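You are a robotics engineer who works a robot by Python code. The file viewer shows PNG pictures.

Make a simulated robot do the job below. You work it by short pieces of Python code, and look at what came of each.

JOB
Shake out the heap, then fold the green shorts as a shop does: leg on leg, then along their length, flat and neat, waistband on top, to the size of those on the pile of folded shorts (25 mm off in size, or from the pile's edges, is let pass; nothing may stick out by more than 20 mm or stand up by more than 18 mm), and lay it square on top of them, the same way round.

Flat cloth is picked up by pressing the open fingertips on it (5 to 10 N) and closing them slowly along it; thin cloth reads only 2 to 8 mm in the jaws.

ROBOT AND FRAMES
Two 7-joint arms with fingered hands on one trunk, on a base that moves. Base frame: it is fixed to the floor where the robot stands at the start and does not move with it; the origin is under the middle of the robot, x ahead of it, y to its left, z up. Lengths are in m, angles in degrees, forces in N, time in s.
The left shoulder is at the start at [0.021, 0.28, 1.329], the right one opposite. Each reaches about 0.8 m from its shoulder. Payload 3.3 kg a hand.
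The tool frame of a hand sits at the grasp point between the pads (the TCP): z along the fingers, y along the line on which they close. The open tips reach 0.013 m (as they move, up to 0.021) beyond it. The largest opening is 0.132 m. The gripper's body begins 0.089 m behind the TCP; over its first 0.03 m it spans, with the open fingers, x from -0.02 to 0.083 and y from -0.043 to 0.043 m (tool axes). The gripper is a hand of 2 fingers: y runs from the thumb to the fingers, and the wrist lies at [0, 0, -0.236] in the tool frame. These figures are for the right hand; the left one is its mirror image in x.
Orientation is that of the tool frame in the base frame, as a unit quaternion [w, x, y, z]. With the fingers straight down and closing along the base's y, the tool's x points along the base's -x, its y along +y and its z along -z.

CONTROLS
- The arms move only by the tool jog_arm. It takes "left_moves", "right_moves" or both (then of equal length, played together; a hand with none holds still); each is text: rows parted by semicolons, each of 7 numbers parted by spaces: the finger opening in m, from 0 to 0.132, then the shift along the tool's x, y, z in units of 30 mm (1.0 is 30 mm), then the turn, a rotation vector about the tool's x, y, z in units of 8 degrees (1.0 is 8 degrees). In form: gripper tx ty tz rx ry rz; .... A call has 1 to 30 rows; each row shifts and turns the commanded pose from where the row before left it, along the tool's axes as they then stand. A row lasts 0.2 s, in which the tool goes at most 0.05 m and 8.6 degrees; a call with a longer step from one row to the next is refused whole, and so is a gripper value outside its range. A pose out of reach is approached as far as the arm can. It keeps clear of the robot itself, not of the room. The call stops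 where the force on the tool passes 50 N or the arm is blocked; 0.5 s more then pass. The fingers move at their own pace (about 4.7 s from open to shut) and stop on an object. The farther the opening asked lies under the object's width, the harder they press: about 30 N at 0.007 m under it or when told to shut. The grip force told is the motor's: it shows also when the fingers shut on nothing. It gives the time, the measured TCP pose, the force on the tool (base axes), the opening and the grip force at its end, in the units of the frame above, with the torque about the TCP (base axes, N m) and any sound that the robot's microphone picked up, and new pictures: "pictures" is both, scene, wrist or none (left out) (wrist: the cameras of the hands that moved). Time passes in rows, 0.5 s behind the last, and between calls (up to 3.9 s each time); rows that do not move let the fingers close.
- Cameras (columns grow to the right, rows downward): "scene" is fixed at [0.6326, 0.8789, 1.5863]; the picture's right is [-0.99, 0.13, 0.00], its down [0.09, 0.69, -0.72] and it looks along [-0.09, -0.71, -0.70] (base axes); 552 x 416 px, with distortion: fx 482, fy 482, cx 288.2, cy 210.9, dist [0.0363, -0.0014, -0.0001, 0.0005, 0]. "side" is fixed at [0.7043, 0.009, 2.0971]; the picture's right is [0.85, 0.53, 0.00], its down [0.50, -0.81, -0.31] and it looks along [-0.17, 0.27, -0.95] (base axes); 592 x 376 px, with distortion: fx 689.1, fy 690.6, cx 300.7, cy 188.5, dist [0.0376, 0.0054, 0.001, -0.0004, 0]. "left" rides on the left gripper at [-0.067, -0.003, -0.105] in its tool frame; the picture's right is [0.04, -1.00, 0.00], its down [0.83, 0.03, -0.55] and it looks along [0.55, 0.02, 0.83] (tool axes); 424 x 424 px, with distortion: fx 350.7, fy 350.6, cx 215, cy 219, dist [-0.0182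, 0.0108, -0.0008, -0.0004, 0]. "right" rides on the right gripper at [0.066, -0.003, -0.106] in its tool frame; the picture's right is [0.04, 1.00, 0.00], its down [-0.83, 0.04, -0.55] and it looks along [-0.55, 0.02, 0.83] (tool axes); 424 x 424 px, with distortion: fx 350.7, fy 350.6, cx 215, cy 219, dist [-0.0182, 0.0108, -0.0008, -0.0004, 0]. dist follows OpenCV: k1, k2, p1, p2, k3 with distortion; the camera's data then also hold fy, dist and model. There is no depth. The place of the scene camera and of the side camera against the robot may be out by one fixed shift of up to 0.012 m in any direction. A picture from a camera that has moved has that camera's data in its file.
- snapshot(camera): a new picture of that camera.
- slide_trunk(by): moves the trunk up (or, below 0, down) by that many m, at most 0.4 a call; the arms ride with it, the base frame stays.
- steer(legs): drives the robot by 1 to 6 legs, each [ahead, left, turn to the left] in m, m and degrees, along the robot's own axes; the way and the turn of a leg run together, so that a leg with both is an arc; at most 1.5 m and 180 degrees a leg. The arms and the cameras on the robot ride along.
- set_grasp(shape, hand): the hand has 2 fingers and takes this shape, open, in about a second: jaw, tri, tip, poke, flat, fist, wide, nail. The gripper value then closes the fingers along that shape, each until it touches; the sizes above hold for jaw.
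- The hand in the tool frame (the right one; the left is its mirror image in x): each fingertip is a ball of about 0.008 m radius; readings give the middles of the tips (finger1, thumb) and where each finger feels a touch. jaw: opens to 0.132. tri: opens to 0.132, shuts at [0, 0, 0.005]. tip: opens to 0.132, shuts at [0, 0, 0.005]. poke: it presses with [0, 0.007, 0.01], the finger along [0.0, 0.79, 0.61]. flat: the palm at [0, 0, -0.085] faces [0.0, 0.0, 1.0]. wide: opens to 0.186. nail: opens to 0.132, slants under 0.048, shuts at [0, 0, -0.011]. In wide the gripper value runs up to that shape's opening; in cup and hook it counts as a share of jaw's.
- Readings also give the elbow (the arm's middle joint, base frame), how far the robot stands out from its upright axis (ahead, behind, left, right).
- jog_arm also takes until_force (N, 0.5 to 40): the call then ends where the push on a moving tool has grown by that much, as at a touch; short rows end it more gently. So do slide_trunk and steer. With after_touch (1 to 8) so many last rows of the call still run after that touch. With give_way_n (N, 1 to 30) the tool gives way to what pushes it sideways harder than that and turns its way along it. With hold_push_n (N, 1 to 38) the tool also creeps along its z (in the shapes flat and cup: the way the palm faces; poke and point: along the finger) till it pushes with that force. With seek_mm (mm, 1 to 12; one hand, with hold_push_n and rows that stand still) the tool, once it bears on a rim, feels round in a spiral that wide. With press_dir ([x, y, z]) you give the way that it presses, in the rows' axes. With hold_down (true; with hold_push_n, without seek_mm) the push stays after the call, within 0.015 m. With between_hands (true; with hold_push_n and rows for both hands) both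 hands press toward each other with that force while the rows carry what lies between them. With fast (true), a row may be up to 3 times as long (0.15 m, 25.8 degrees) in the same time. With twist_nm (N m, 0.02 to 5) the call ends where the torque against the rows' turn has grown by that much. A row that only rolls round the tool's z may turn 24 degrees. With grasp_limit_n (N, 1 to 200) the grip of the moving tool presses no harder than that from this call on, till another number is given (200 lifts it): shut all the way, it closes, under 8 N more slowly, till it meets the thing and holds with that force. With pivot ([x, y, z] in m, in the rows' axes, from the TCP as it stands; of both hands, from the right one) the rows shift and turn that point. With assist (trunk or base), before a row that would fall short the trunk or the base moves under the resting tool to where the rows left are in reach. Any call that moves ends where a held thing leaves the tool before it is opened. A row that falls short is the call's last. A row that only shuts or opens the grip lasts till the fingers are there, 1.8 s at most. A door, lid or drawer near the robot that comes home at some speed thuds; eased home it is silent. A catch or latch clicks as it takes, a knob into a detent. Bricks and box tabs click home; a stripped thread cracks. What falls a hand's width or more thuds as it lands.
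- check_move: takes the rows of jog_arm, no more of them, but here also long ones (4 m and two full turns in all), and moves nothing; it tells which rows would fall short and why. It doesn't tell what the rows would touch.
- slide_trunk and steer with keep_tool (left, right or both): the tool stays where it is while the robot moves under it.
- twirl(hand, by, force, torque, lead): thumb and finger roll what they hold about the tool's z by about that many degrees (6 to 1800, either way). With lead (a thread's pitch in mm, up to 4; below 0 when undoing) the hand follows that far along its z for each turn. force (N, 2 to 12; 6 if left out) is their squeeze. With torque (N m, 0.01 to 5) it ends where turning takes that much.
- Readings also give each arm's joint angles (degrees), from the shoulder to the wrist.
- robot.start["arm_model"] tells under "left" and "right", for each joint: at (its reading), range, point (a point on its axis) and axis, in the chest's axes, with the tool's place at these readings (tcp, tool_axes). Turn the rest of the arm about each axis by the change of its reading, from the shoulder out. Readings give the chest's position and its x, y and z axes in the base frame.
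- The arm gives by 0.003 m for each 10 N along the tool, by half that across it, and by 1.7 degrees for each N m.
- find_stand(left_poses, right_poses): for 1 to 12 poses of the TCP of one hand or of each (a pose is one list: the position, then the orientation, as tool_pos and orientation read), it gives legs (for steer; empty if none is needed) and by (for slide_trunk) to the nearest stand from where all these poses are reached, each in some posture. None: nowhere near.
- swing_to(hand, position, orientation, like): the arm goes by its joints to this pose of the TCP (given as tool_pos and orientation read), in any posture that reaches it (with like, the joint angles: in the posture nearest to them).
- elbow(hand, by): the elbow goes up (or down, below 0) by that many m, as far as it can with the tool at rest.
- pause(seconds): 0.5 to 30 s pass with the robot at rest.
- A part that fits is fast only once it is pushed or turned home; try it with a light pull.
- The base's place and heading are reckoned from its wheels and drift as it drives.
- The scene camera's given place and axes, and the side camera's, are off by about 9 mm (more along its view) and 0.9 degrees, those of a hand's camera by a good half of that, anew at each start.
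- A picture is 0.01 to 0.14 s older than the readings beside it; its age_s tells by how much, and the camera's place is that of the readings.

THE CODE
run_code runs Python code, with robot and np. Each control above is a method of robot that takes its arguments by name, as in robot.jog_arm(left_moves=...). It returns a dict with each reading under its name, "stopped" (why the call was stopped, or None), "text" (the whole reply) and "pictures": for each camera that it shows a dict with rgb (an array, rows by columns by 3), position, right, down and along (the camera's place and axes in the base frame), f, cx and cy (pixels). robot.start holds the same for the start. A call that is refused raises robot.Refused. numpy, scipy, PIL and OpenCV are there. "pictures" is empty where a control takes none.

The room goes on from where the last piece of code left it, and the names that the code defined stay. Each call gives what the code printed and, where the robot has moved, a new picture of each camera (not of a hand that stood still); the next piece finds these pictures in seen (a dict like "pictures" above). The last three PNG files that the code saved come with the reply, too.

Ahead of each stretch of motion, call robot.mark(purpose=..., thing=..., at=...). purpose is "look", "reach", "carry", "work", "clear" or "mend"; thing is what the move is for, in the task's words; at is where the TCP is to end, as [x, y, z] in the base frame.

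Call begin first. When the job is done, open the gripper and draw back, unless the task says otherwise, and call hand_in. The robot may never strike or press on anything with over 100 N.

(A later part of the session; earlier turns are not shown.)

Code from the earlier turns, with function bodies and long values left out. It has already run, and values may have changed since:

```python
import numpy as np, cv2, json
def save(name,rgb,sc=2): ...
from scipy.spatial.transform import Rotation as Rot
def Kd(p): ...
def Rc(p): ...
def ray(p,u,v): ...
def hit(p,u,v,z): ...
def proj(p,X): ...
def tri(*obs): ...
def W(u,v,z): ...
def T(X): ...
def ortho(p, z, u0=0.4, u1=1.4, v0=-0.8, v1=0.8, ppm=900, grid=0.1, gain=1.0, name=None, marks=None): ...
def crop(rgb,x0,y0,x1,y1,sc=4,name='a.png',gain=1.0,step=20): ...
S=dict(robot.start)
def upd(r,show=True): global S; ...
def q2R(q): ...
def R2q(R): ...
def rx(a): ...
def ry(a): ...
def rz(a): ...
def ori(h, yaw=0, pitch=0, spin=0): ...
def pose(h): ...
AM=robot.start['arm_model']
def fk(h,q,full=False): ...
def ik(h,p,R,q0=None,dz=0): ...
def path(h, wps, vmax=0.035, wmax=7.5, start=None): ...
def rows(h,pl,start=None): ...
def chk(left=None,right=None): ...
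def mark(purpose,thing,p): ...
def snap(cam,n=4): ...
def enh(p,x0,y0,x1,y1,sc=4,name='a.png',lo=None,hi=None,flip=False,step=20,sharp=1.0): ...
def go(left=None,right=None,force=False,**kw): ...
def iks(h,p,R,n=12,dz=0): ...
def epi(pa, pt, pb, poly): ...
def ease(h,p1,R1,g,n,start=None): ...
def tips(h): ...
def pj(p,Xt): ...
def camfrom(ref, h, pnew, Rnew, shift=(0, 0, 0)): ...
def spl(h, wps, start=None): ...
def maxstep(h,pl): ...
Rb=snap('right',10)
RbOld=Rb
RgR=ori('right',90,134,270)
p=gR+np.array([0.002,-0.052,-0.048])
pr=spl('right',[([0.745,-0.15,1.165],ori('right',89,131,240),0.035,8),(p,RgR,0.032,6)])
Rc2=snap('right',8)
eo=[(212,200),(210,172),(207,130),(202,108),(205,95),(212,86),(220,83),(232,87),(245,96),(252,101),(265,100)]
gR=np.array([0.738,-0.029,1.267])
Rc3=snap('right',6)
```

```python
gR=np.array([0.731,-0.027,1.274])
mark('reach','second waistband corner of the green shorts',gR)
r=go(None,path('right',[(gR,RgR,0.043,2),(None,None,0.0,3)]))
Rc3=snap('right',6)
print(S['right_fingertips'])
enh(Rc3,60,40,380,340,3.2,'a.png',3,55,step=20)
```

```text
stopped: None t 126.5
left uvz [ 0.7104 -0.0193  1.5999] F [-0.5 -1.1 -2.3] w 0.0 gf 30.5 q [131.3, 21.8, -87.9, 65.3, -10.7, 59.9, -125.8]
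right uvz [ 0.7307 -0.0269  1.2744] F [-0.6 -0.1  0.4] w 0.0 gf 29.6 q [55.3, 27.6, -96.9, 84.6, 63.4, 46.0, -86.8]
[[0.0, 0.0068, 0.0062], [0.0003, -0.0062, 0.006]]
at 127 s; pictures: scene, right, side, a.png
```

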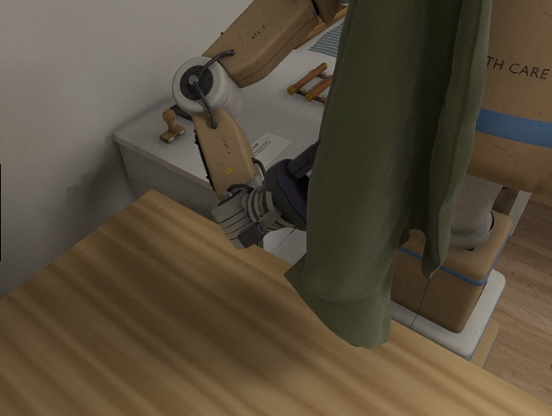

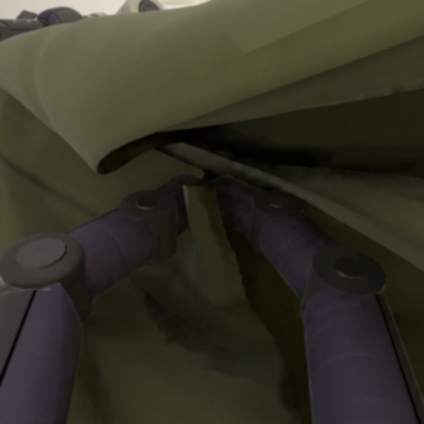

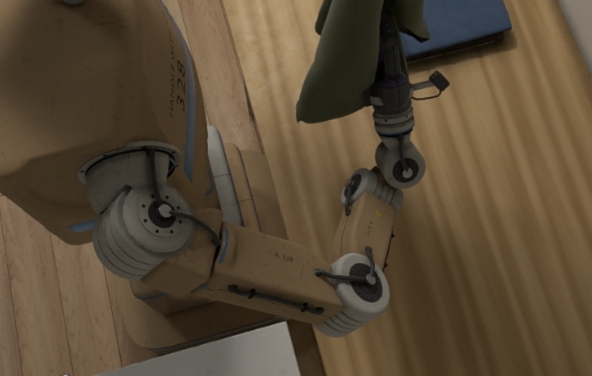

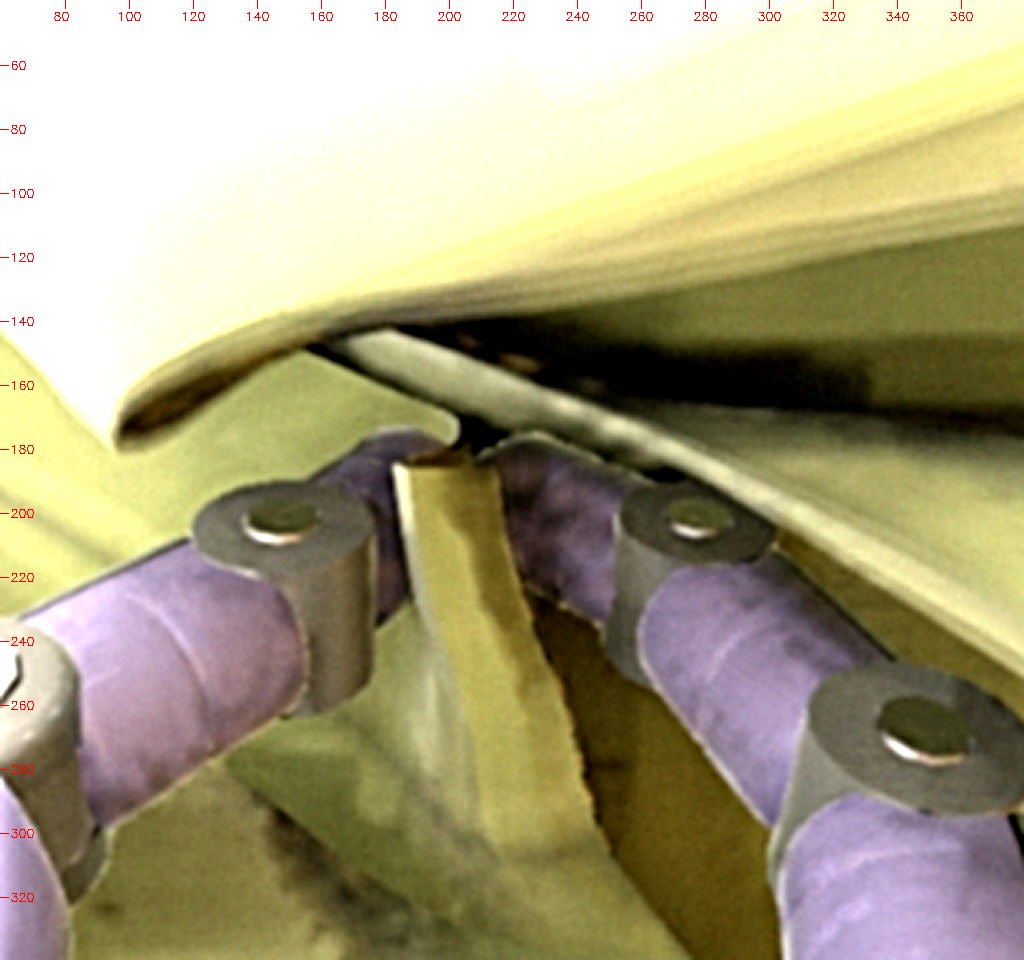

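```python
pr=spl('right',[([0.735,-0.11,1.285],ori('right',88,124,285),0.0,5),([0.76,-0.22,1.33],ori('right',85,104,315),0.0,7),([0.78,-0.29,1.42],ori('right',80,85,338),0.0,8)])
plf=spl('left',[([0.715,-0.01,1.585],ori('left',-96,78,22),0.0,5),([0.74,0.01,1.53],ori('left',-90,81,22),0.0,7),([0.78,0.02,1.42],ori('left',-80,85,22),0.0,8)])
print([round(float(np.linalg.norm(a[0]-b[0])),3) for a,b in zip(plf,pr)],maxstep('left',plf),maxstep('right',pr))
mark('work','spread the green shorts by the waistband',pr[-1][0])
r=go(plf,pr)
```

```text
[0.323, 0.321, 0.32, 0.318, 0.317, 0.315, 0.314, 0.312, 0.311, 0.309, 0.307, 0.305, 0.303, 0.301, 0.299, 0.298, 0.298, 0.3, 0.304, 0.31] (np.float64(0.016), np.float64(1.4)) (np.float64(0.018), np.float64(5.6))
stopped: None t 132.4
left uvz [0.7795 0.0201 1.4194] F [-1.2 -2.4 -1. ] w 0.0 gf 29.7 q [112.7, 43.1, -96.1, 102.9, -4.0, 23.0, -140.8]
right uvz [ 0.7793 -0.29    1.42  ] F [ 0.1  0.1 -1.3] w 0.0 gf 30.2 q [131.1, 69.0, -127.7, 80.8, 20.6, 71.2, -131.4]
at 133 s; pictures: scene, right, left, side
```

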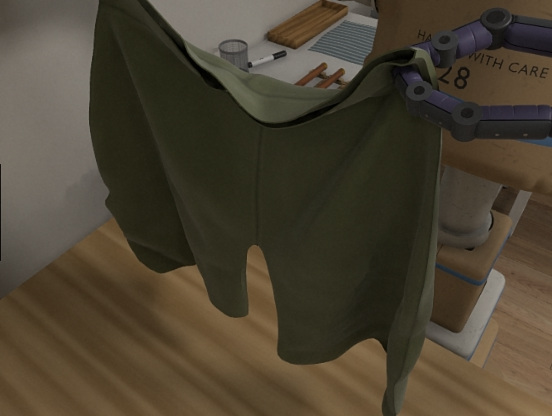

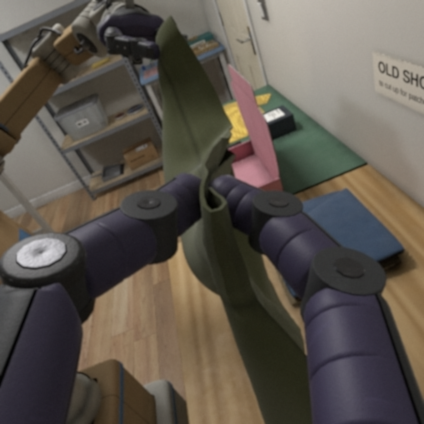

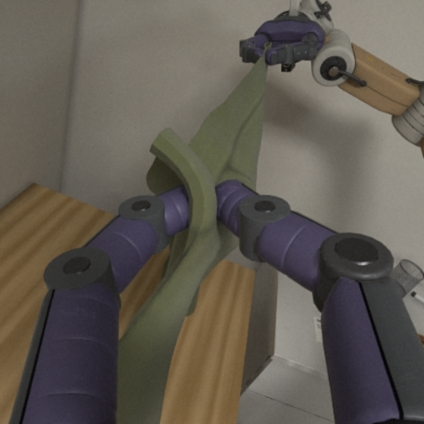

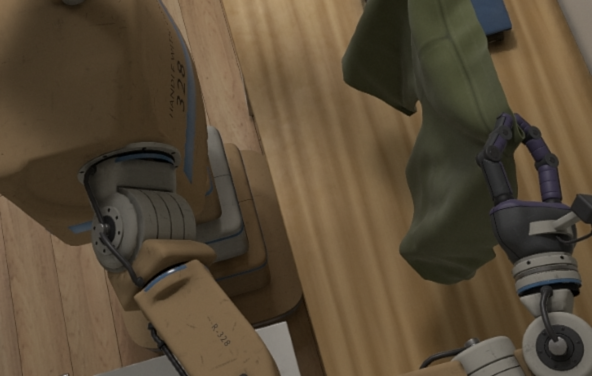

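```python
pL,RL=pose('left');pR,RR=pose('right')
F0=T(S['left_wrist_force']),T(S['right_wrist_force'])
mark('work','draw the waistband taut',pR+[0,-0.008,0])
r=go(path('left',[(pL+[0,0.008,0],RL,0.0,3),(None,None,0.0,2)]),path('right',[(pR+[0,-0.008,0],RR,0.0,3),(None,None,0.0,2)]))
print(T(r['left_mean force'])-F0[0],T(r['right_mean force'])-F0[1])
Rb=snap('right',4);Sb=snap('scene',3)
enh(Rb,140,100,300,300,5,'a.png',5,100)
enh(Sb,60,0,480,416,2.6,'b.png',10,100)
```

```text
stopped: None t 133.8
left uvz [0.7794 0.028  1.4197] F [-1.2 -2.6 -1. ] w 0.0 gf 29.7 q [112.7, 44.3, -96.0, 103.1, -4.1, 24.1, -141.0]
right uvz [ 0.7794 -0.2975  1.4204] F [-0.2  0.2 -1.3] w 0.0 gf 30.4 q [130.1, 69.2, -126.6, 79.1, 21.1, 72.8, -130.8]
[ 0.08364936 -0.03166678 -0.16      ] [-0.28599115  0.10348459  0.02      ]
at 135 s; pictures: scene, right, left, side, a.png, b.png
```

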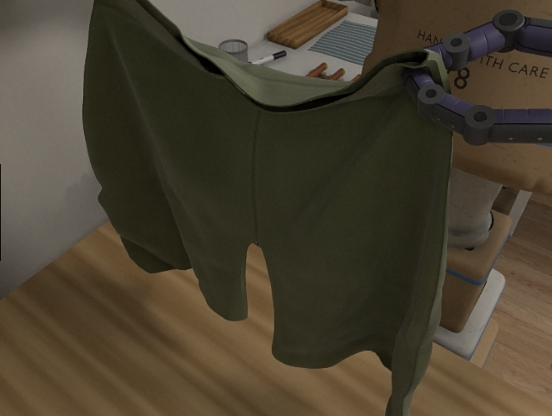

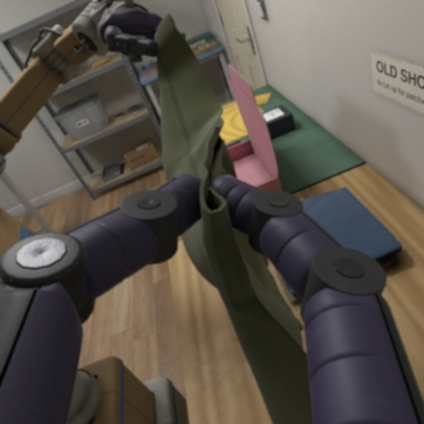

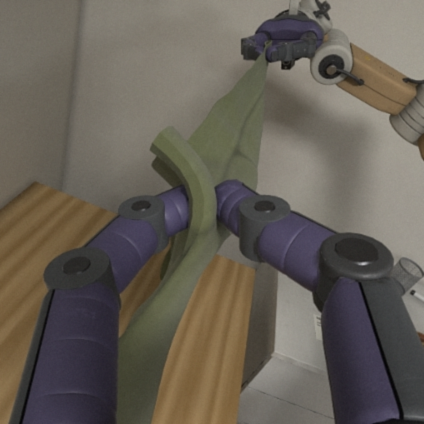

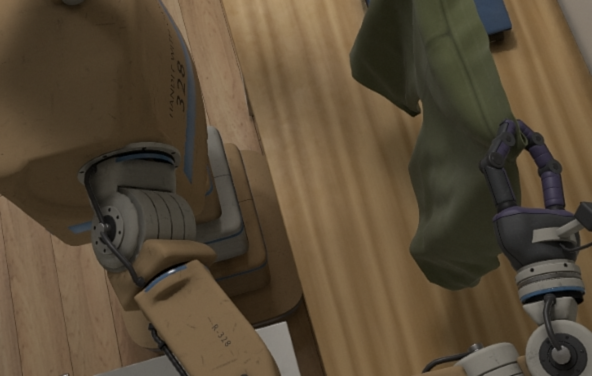

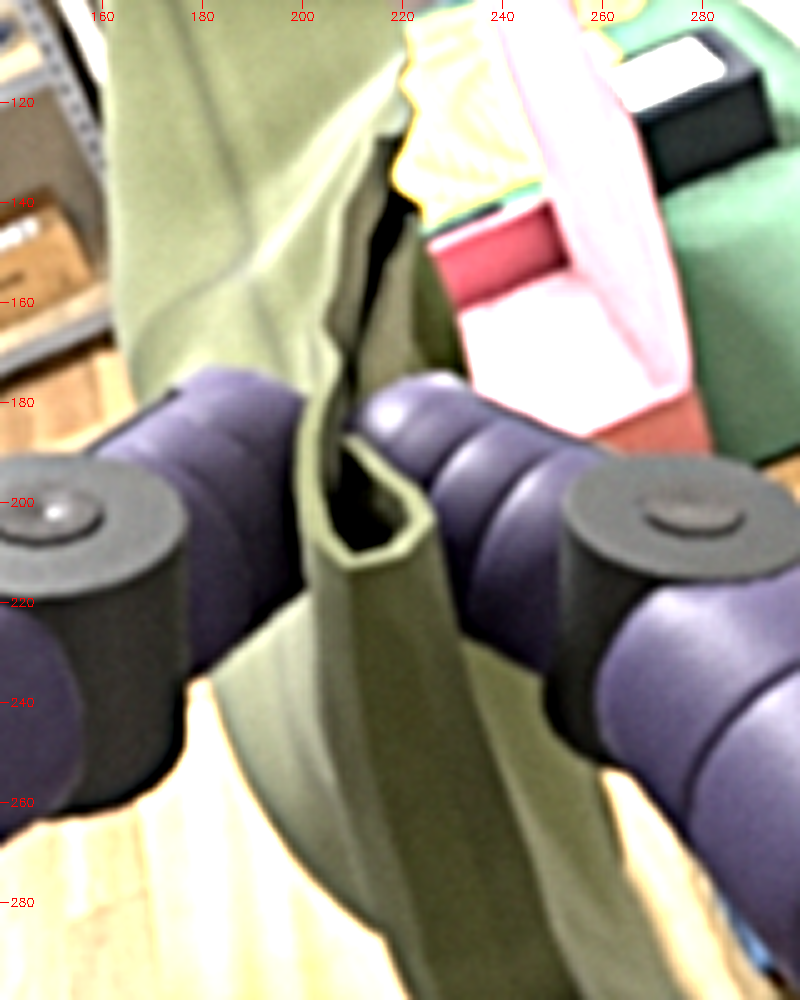

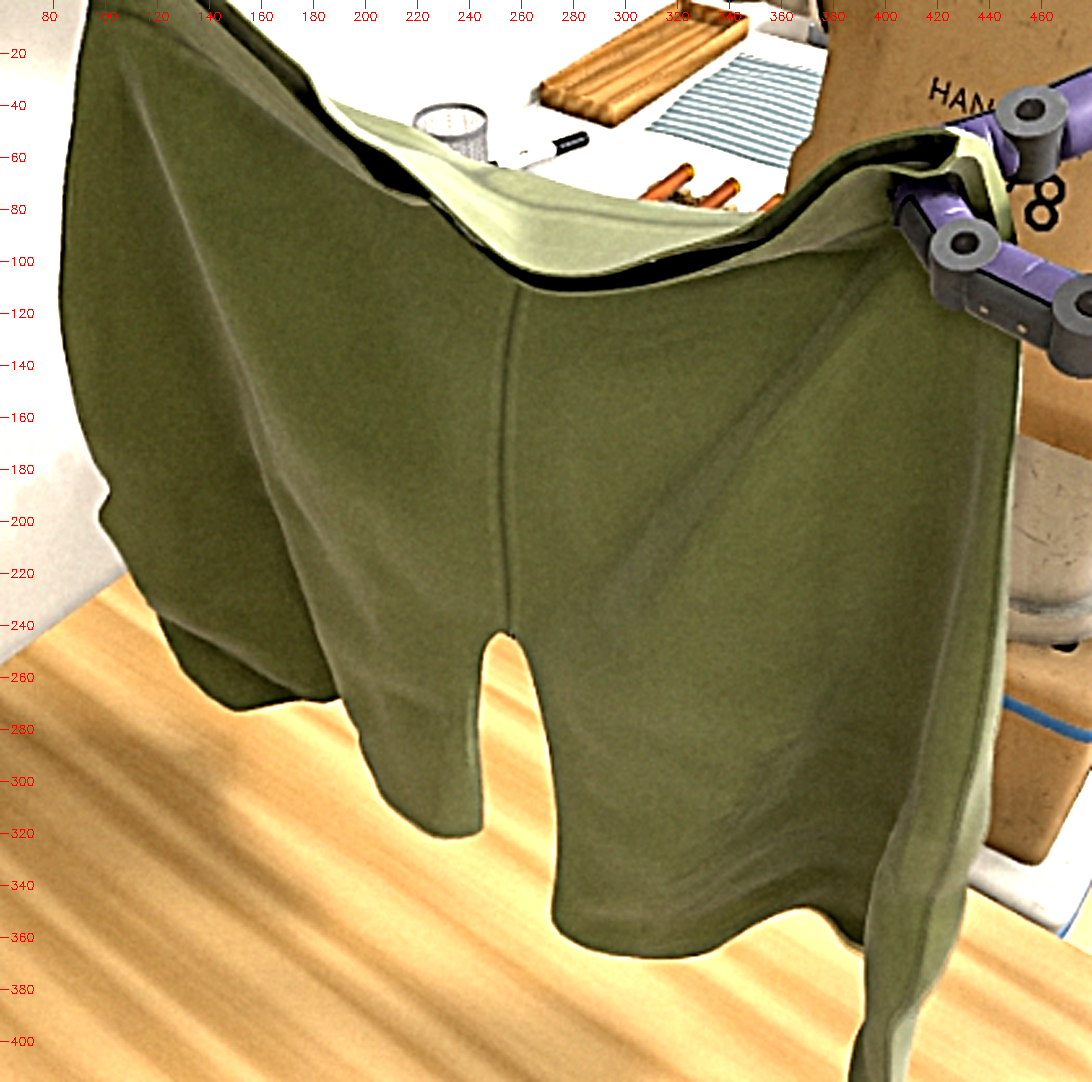

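```python
mark('work','draw the waistband taut',pR+[0,-0.02,0])
for stp in (0.008,0.004,0.003):
    pL,RL=pose('left');pR,RR=pose('right')
    r=go(path('left',[(pL+[0,stp,0],RL,0.0,2),(None,None,0.0,2)]),path('right',[(pR+[0,-stp,0],RR,0.0,2),(None,None,0.0,2)]),show=False)
    fl,fr=T(r['left_mean force'])-F0[0],T(r['right_mean force'])-F0[1]
    print(np.linalg.norm(pose('left')[0]-pose('right')[0]).round(4),fl.round(2),fr.round(2))
    if (fr[1]-fl[1])/2>0.9: break
Sb=snap('scene',3)
enh(Sb,40,0,500,416,2.4,'b.png',10,100)
```

```text
0.3414 [-0.11 -0.51 -0.02] [-0.54  0.39  0.36]
0.3493 [ 0.1  -1.82 -0.19] [-0.09  1.7   0.29]
at 137 s; pictures: scene, right, left, side, b.png
```

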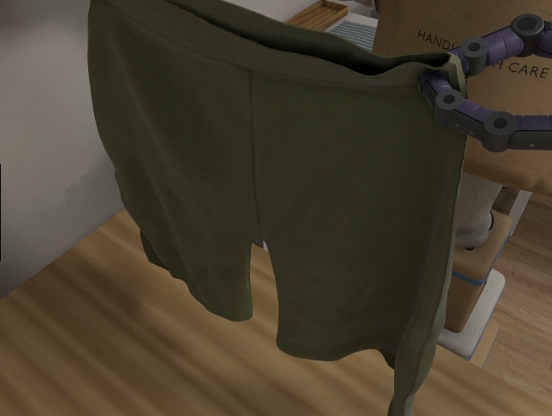

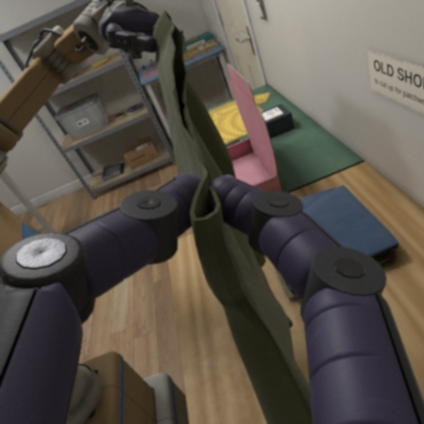

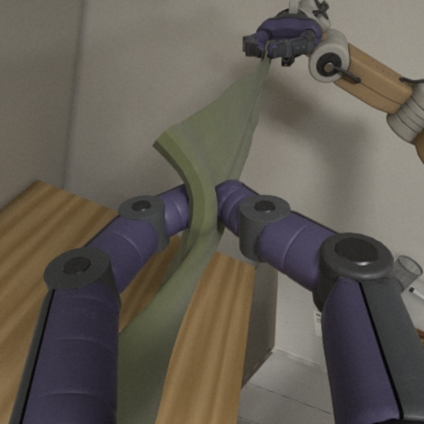

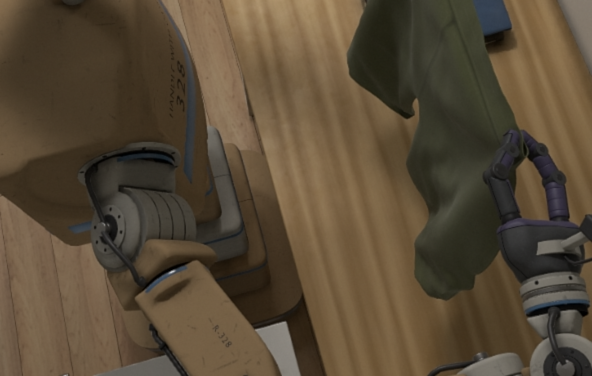

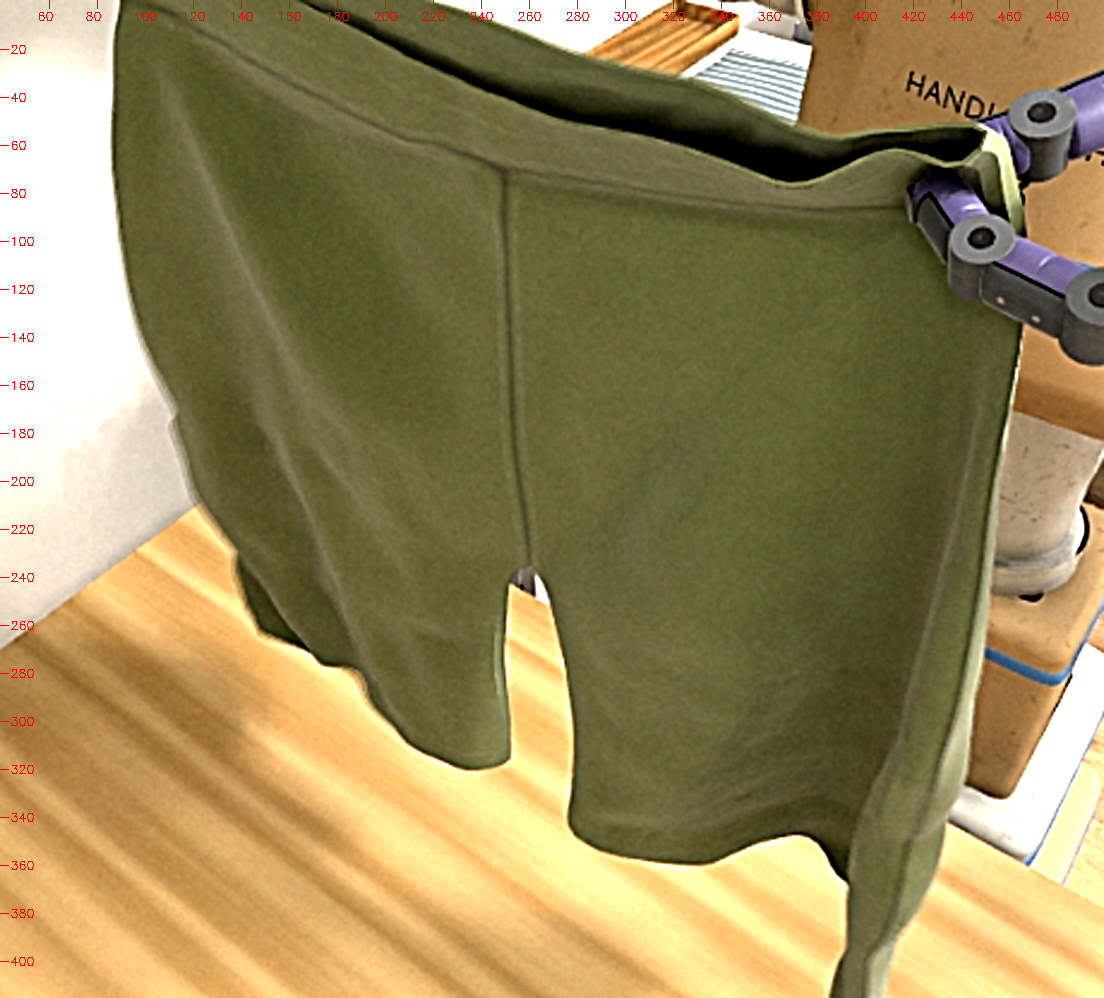

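```python
pL,RL=pose('left');pR,RR=pose('right')
seq=[(0.03,0.04,0.003),(0.06,0.07,0.004),(0.02,0.0,0.004),(-0.03,-0.06,0.004),(0.02,0.0,0.004),(0.06,0.07,0.004),(0.02,0.0,0.004),(-0.03,-0.06,0.004),(-0.01,-0.03,0.003),(0,0,0.0),(0,0,0.0)]
plf=[(pL+[du,-s_,dz],RL,0.0) for du,dz,s_ in seq];pr=[(pR+[du,s_,dz],RR,0.0) for du,dz,s_ in seq]
mark('work','shake out the green shorts',pR)
r=go(plf,pr,fast=True,force=True)
```

```text
stopped: None t 139.9
left uvz [0.7795 0.0394 1.4198] F [-1.3 -3.5 -0.9] w 0.0 gf 30.0 q [113.1, 46.0, -96.8, 103.3, -3.8, 25.5, -141.1]
right uvz [ 0.7787 -0.3097  1.4197] F [-0.2  1.4 -1.2] w 0.0 gf 30.0 q [127.0, 69.7, -122.7, 76.5, 19.7, 75.8, -131.7]
at 140 s; pictures: scene, side
```

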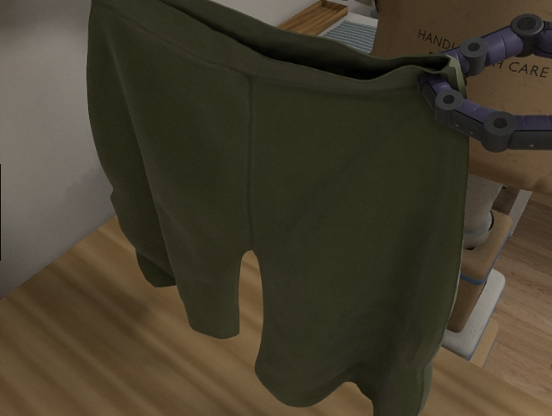

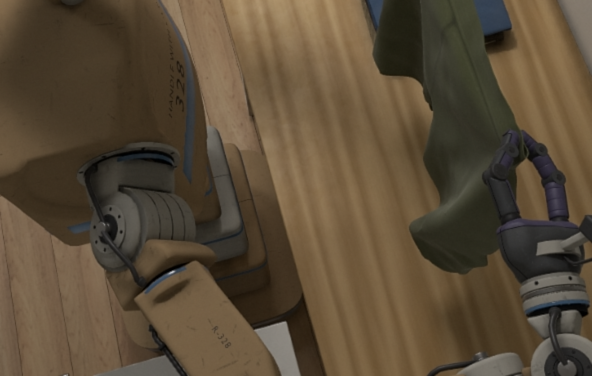

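```python
def _rod(a,t):
    K=np.array([[0,-a[2],a[1]],[a[2],0,-a[0]],[-a[1],a[0],0]]);return np.eye(3)+np.sin(t)*K+(1-np.cos(t))*K@K
AX={h:[np.array(a)/np.linalg.norm(a) for a in AM[h]['axis']] for h in AM};PT={h:np.array(AM[h]['point']) for h in AM}
def fkb(h,q,B):
    m=AM[h];R=np.eye(3);t=np.zeros(3);pts=[];axs=[]
    for i in range(7):
        a=AX[h][i];p=PT[h][i];pts.append(R@p+t);axs.append(R@a)
        Ri=_rod(a,np.radians(q[i]-m['at'][i]));t=R@(p-Ri@p)+t;R=R@Ri
    C=rz(B[2])@ry(0.43);c=np.array([B[0],B[1],1.3278+B[3]])+rz(B[2])@np.array([0.004,0,0])
    return C@(R@np.array(m['tcp'])+t)+c,C@R@np.array(m['tool_axes']).T,np.array(pts)@C.T+c,np.array(axs)@C.T
def ikb(h,p,R,B,q0=None,it=60):
    rg=np.array(AM[h]['range']);lo,hi=rg[:,0]+3,rg[:,1]-3;lo[3]=12
    q=np.clip(np.array(S[h+'_joint angles'] if q0 is None else q0,float),lo,hi);p=np.array(p,float)
    for k in range(it):
        pp,RR,pts,axs=fkb(h,q,B);e=np.r_[p-pp,0.25*Rot.from_matrix(R@RR.T).as_rotvec()]
        if np.linalg.norm(e)<2e-4: break
        J=np.vstack([np.cross(axs,pp-pts).T,0.25*axs.T]);w=np.ones(7)
        for _ in range(3):
            Jw=J*w;dq=w*(Jw.T@np.linalg.solve(Jw@Jw.T+2e-4*np.eye(6),e))
            bad=((q<=lo+1e-6)&(dq<0))|((q>=hi-1e-6)&(dq>0))
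            if not bad.any(): break
            w[bad]=0
        dq=np.degrees(dq);q=np.clip(q+dq*min(1,15/(np.abs(dq).max()+1e-9)),lo,hi)
    return q.round(0),round(float(np.linalg.norm(e[:3])*1000),1),round(float(np.degrees(np.linalg.norm(e[3:])/0.25)),1)
def base_now():
    x,y,hd=S['robot x, y, heading'];b=T([x,y,0]);return [b[0],b[1],hd-47.3,S['chest position'][2]-1.3278]
print(base_now())
phi=20;dv=np.array([np.cos(np.radians(phi)),-np.sin(np.radians(phi)),0]);nv=np.array([np.sin(np.radians(phi)),np.cos(np.radians(phi)),0]);C0=np.array([0.60,-0.085,0])
def gp(y,x,z): return C0+y*dv+x*nv+[0,0,z]
B=[0.365,0.01,-20,-0.15]
print('start L',ikb('left',gp(0.47,0.173,1.29),ori('left',-50,85,20),B));print('start R',ikb('right',gp(0.45,-0.173,1.29),ori('right',15,85,340),B))
print('end L',ikb('left',gp(0.045,0.173,0.835),ori('left',-80,62,20),B));print('end R',ikb('right',gp(0.025,-0.173,0.835),ori('right',55,52,340),B))
for hd in (-35,-42): print('W_R pinch L',hd,ikb('left',gp(0.045,-0.185,0.82),ori('left',-phi,0,0),[0.365,0.01,hd,-0.15],[90,20,-110,70,-60,0,-95]))
for pit in (35,45): print('H_R pinch R',pit,ikb('right',gp(0.38,-0.285,0.82),ori('right',-phi,pit,0),B,[80,20,-110,50,-50,0,-95]))
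for hd in (12,20):
    B2=[0.385,0.03,hd,-0.15]
    print('end fold',hd,ikb('left',gp(0.045,0.17,0.84),ori('left',-phi-90,25,90),B2,[90,20,-110,70,-60,0,-95]),ikb('right',gp(0.38,0.27,0.84),ori('right',-phi,48,0),B2,[80,20,-110,50,-50,0,-95]))
```

```text
[np.float64(0.34086027389938217), np.float64(0.011644469813528424), 0.30000000000000426, 0.0005999999999999339]
start L (array([ 113.,   27., -104.,   58.,  -12.,    5., -142.]), 0.0, 0.0)
start R (array([ 122.,   29., -128.,   62.,    5.,   11., -126.]), 0.0, 0.0)
end L (array([   8.,   39.,   -7.,  141.,  -81.,  -24., -169.]), 42.4, 15.1)
end R (array([ 107.,   54., -144.,  133.,  -12.,   -8., -169.]), 35.3, 13.5)
W_R pinch L -35 (array([ 80., -20., -90.,  62., -81., -10., -85.]), 28.4, 7.7)
W_R pinch L -42 (array([ 84., -20., -95.,  59., -81.,  -4., -79.]), 12.6, 3.5)
H_R pinch R 35 (array([  91.,   22., -127.,   60.,  -33.,   -7., -134.]), 0.0, 0.0)
H_R pinch R 45 (array([  90.,   27., -129.,   71.,  -22.,  -22., -135.]), 0.1, 0.0)
end fold 12 (array([  91.,    1., -106.,   85.,  -54.,   17., -125.]), 0.0, 0.0) (array([  69.,  -20.,  -70.,   12.,  -15.,  -60., -169.]), 9.6, 1.2)
end fold 20 (array([  91.,  -10., -108.,   72.,  -54.,   24., -132.]), 0.1, 0.0) (array([  78.,  -20., -134.,   12.,  -61.,  -13.,  -96.]), 3.5, 0.9)
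at 140 s; pictures: none, as the robot has not moved
```

```python
phi=10;dv=np.array([np.cos(np.radians(phi)),-np.sin(np.radians(phi)),0]);nv=np.array([np.sin(np.radians(phi)),np.cos(np.radians(phi)),0]);C0=np.array([0.57,-0.145,0])
B=[0.375,0.005,-12,0.0]
for yw in (-50,-40): print('start L',yw,ikb('left',gp(0.475,0.173,1.29),ori('left',yw,88,20),B))
for yw in (30,20): print('start R',yw,ikb('right',gp(0.455,-0.173,1.29),ori('right',yw,88,340),B))
for yw in (-90,-70,-55):
    for pit in (55,68):
        print('end L',yw,pit,[(sp,)+ikb('left',gp(0.045,0.173,0.835),ori('left',yw,pit,sp),B)[1:] for sp in (0,20,40,60)])
for yw in (70,50,35):
    for pit in (40,55,68):
        print('end R',yw,pit,[(sp,)+ikb('right',gp(0.025,-0.173,0.835),ori('right',yw,pit,360-sp),B)[1:] for sp in (0,20,40,60)])
```

```text
start L -50 (array([  93.,   28., -103.,   71.,    8.,   -6., -154.]), 0.2, 0.0)
start L -40 (array([  94.,   26., -104.,   78.,    7.,  -24., -153.]), 0.1, 0.0)
start R 30 (array([  99.,   42., -123.,   60.,   26.,   22., -140.]), 0.0, 0.0)
start R 20 (array([ 106.,   44., -130.,   75.,   24.,    2., -142.]), 0.0, 0.0)
end L -90 55 [(0, 56.1, 24.8), (20, 39.2, 15.8), (40, 11.4, 4.0), (60, 0.1, 0.0)]
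end L -90 68 [(0, 29.1, 8.8), (20, 27.8, 8.2), (40, 7.4, 2.2), (60, 0.0, 0.0)]
end L -70 55 [(0, 42.3, 19.5), (20, 32.8, 13.5), (40, 13.5, 4.4), (60, 0.0, 0.0)]
end L -70 68 [(0, 64.2, 29.4), (20, 39.0, 10.8), (40, 15.5, 4.1), (60, 0.0, 0.0)]
end L -55 55 [(0, 35.2, 16.2), (20, 31.9, 12.5), (40, 19.0, 5.5), (60, 0.0, 0.0)]
end L -55 68 [(0, 35.2, 11.7), (20, 45.2, 11.7), (40, 23.0, 5.4), (60, 0.0, 0.0)]
end R 70 40 [(0, 43.1, 16.3), (20, 56.1, 16.3), (40, 35.7, 13.8), (60, 1.6, 0.6)]
end R 70 55 [(0, 27.7, 6.5), (20, 25.3, 7.6), (40, 16.6, 5.3), (60, 0.1, 0.0)]
end R 70 68 [(0, 4.7, 1.6), (20, 0.1, 0.0), (40, 0.1, 0.0), (60, 0.1, 0.0)]
end R 50 40 [(0, 61.7, 19.7), (20, 42.2, 18.4), (40, 19.0, 7.5), (60, 0.0, 0.0)]
end R 50 55 [(0, 43.7, 10.7), (20, 32.9, 9.9), (40, 14.7, 4.5), (60, 0.0, 0.0)]
end R 50 68 [(0, 33.3, 7.0), (20, 8.5, 2.5), (40, 0.0, 0.0), (60, 0.0, 0.0)]
end R 35 40 [(0, 45.7, 20.6), (20, 31.5, 14.1), (40, 10.8, 4.2), (60, 0.0, 0.0)]
end R 35 55 [(0, 56.5, 13.3), (20, 38.5, 11.2), (40, 13.8, 4.0), (60, 0.0, 0.0)]
end R 35 68 [(0, 51.4, 8.6), (20, 140.0, 26.4), (40, 116.7, 19.3), (60, 0.0, 0.0)]
at 140 s; pictures: none, as the robot has not moved
```

```python
mark('work','lay the green shorts out flat',gp(0.455,-0.173,1.30))
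r=upd(robot.steer(legs=[[0.035,-0.003,-12.3]]))
print(base_now())
SL,SR=gp(0.47,0.173,1.31),gp(0.47,-0.173,1.31)+0.0*dv
RLs,RRs=ori('left',-48,88,18),ori('right',28,88,342)
plf=ease('left',SL,RLs,0.0,14);pr=ease('right',SR,RRs,0.0,14)
print([round(float(np.linalg.norm(a[0]-b[0])),3) for a,b in zip(plf,pr)])
chk(plf,pr)
```

```text
stopped: None t 141.8
left uvz [ 0.8105 -0.0625  1.4195] F [-2.2 -3.  -1. ] w 0.0 gf 29.9 q [113.1, 46.1, -96.8, 103.5, -3.8, 25.3, -141.2]
right uvz [ 0.7346 -0.4032  1.4196] F [ 0.4  0.9 -1. ] w 0.0 gf 30.0 q [127.1, 69.8, -122.8, 76.7, 19.7, 75.7, -131.7]
[np.float64(0.3737329550114942), np.float64(0.003742771483334264), -12.5, 0.0005999999999999339]
[0.349, 0.349, 0.349, 0.348, 0.348, 0.348, 0.347, 0.347, 0.347, 0.347, 0.346, 0.346, 0.346, 0.346]
every row is in reach
left fingertips at the last pose, as now bent (base frame): [[0.768, 0.754, 1.307], [0.767, 0.74, 1.311]]
right fingertips at the last pose, as now bent (base frame): [[0.98, 0.473, 1.307], [0.968, 0.474, 1.311]]
at 142 s; pictures: scene, right, left, side
```

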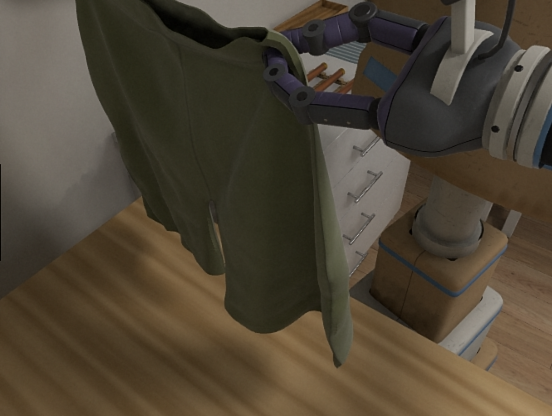

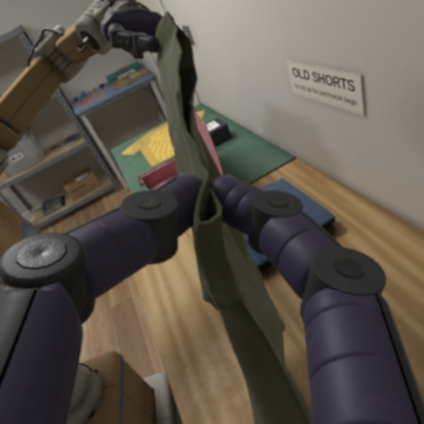

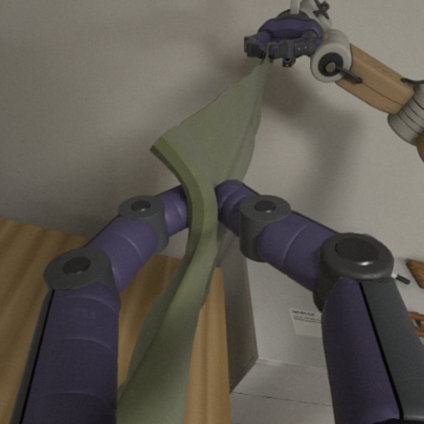

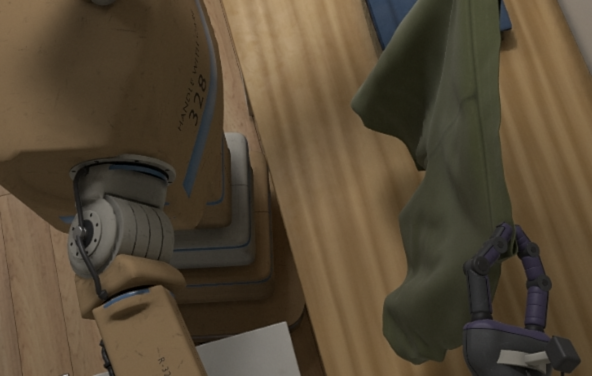

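```python
hw=0.171
SL,SR=gp(0.475,hw,1.31),gp(0.475,-hw,1.31)
plf=ease('left',SL,RLs,0.0,13);pr=ease('right',SR,RRs,0.0,13)
stL,stR=(SL,RLs),(SR,RRs)
plf+=spl('left',[(gp(0.43,hw,1.235),ori('left',-55,86,18),0.0,5),(gp(0.26,hw,1.06),ori('left',-72,80,22),0.0,10)],start=stL)
pr+=spl('right',[(gp(0.425,-hw,1.235),ori('right',35,86,342),0.0,5),(gp(0.25,-hw,1.065),ori('right',52,78,338),0.0,10)],start=stR)
mark('work','lay the green shorts out flat',pr[-1][0])
r=go(plf,pr)
```

```text
stopped: None t 149.0
left uvz [ 0.8561 -0.0213  1.0605] F [-2.4 -2.2  0.1] w 0.0 gf 29.7 q [79.8, 39.9, -133.2, 98.6, 38.2, 1.6, -172.9]
right uvz [ 0.787  -0.3578  1.0648] F [ 0.2  0.4 -0.3] w 0.0 gf 29.8 q [82.7, 58.0, -137.0, 79.5, 41.6, 38.8, -162.1]
at 149 s; pictures: scene, right, left, side
```

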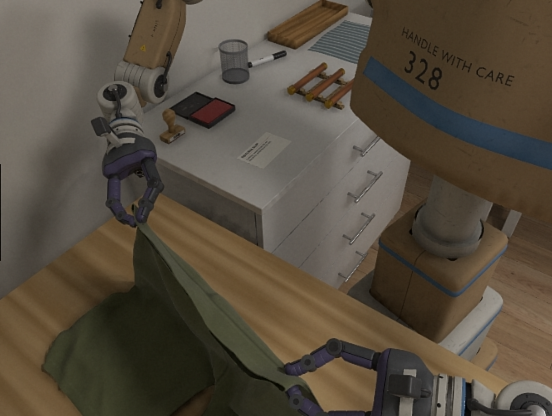

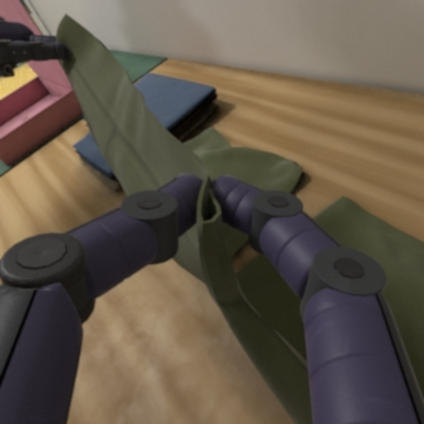

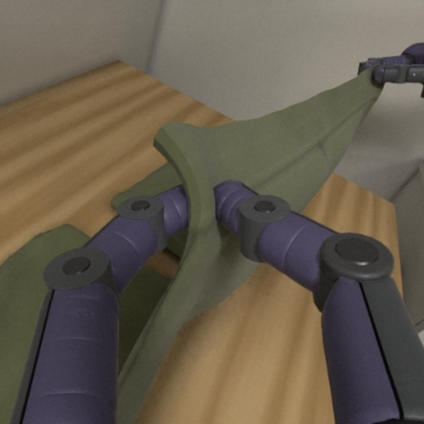

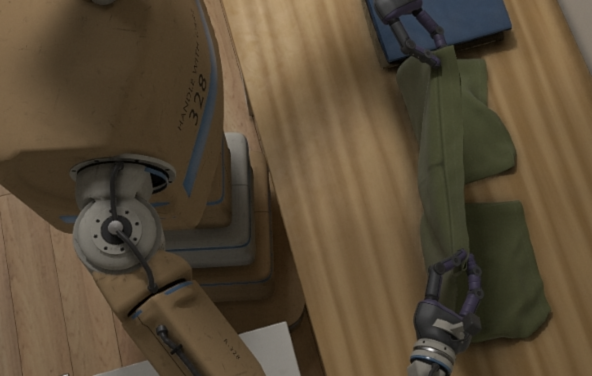

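```python
Db=snap('side',4);Sb=snap('scene',4);Rb=snap('right',4)
ortho(Db,0.815,u0=0.65,u1=1.25,v0=-0.62,v1=0.2,ppm=1400,grid=0.05,name='a.png',gain=1.6)
ortho(Sb,0.815,u0=0.55,u1=1.1,v0=-0.62,v1=0.1,ppm=1400,grid=0.05,name='b.png',gain=1.7)
enh(Rb,120,80,424,300,3.6,'c.png',10,140)
```

```text
at 150 s; pictures: a.png, b.png, c.png
```

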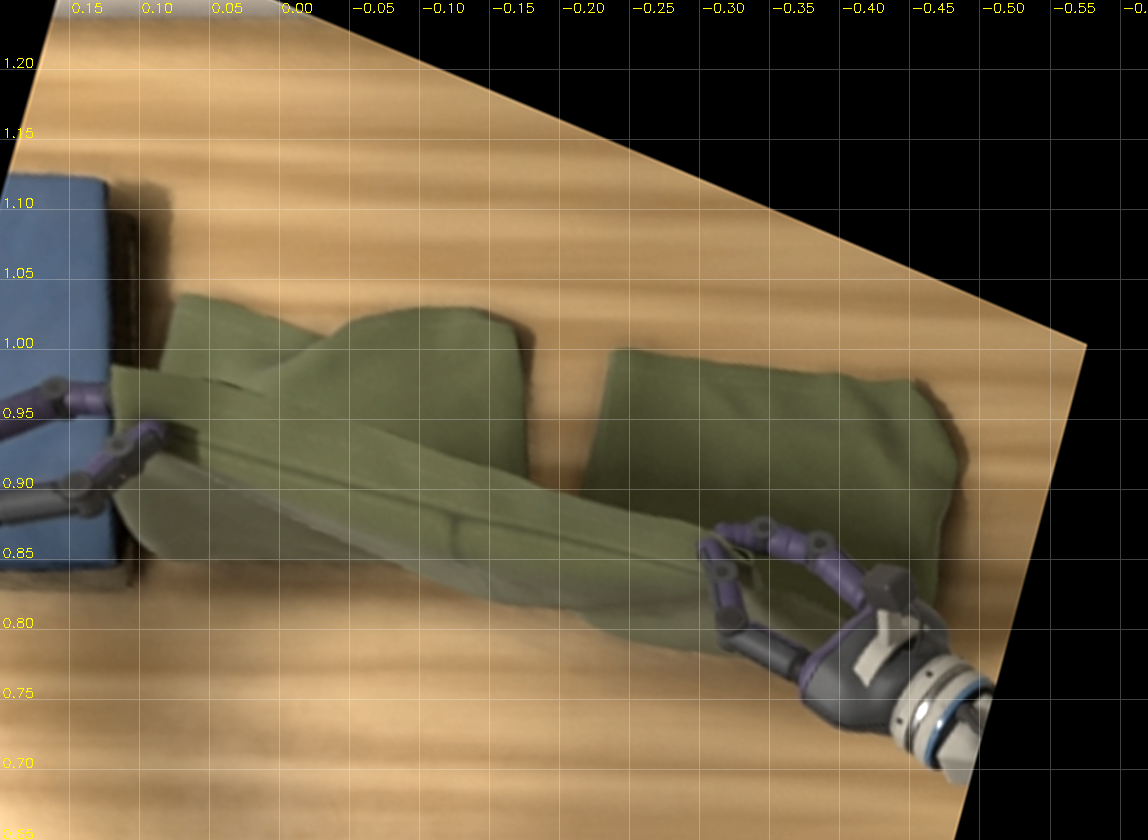

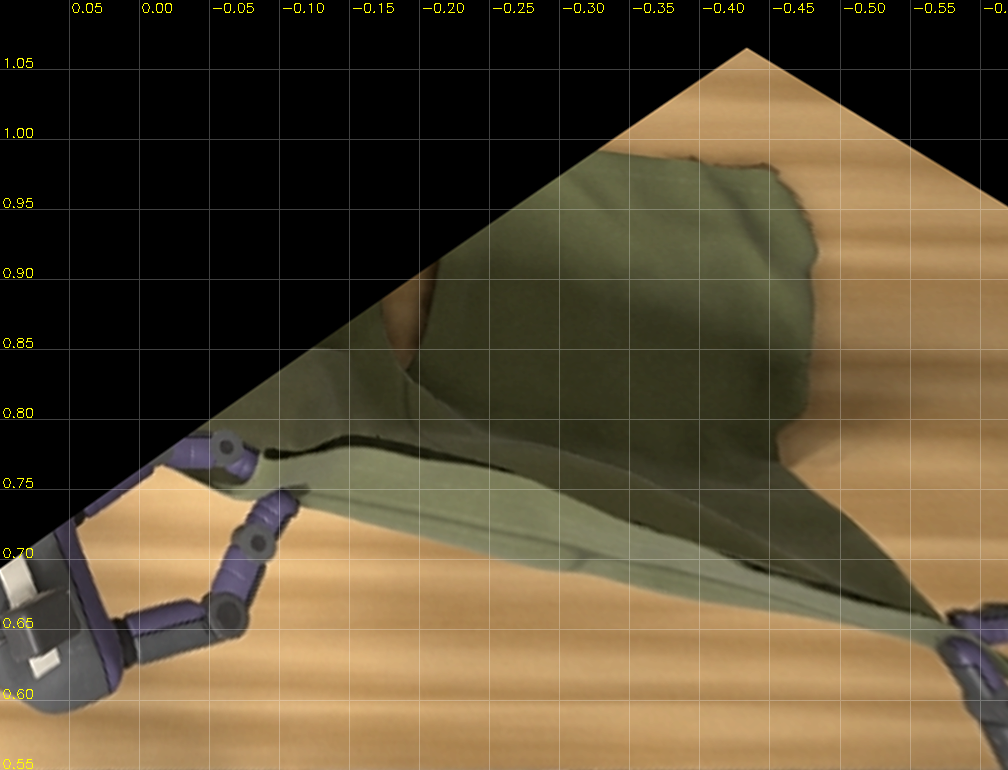

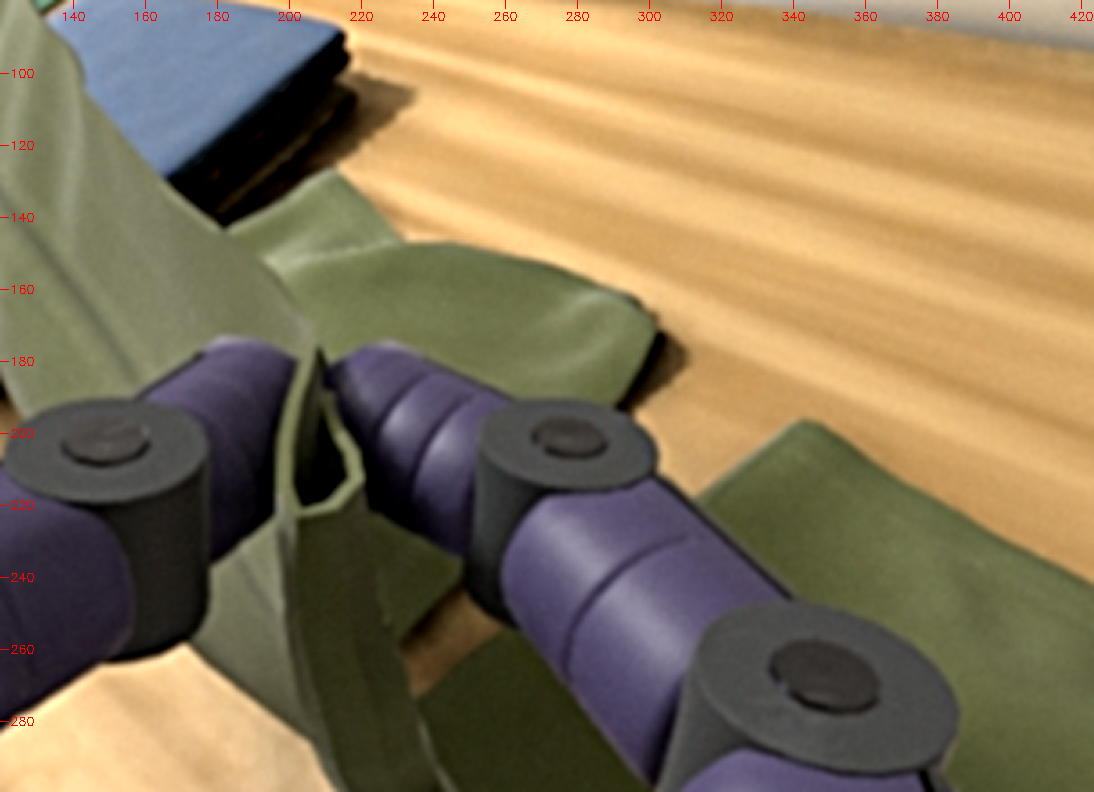

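```python
print(pose('left')[0],pose('right')[0])
sc=snap('scene',4); sd=snap('side',4)
from PIL import Image
Image.fromarray(sc['rgb'].astype(np.uint8)).resize((1104,832),Image.LANCZOS).save('a_sc.png')
Image.fromarray(sd['rgb'].astype(np.uint8)).resize((1184,752),Image.LANCZOS).save('a_sd.png')
```

```text
[ 0.8560708  -0.02129133  1.0605    ] [ 0.78700064 -0.35784826  1.0648    ]
at 150 s; pictures: a_sc.png, a_sd.png
```

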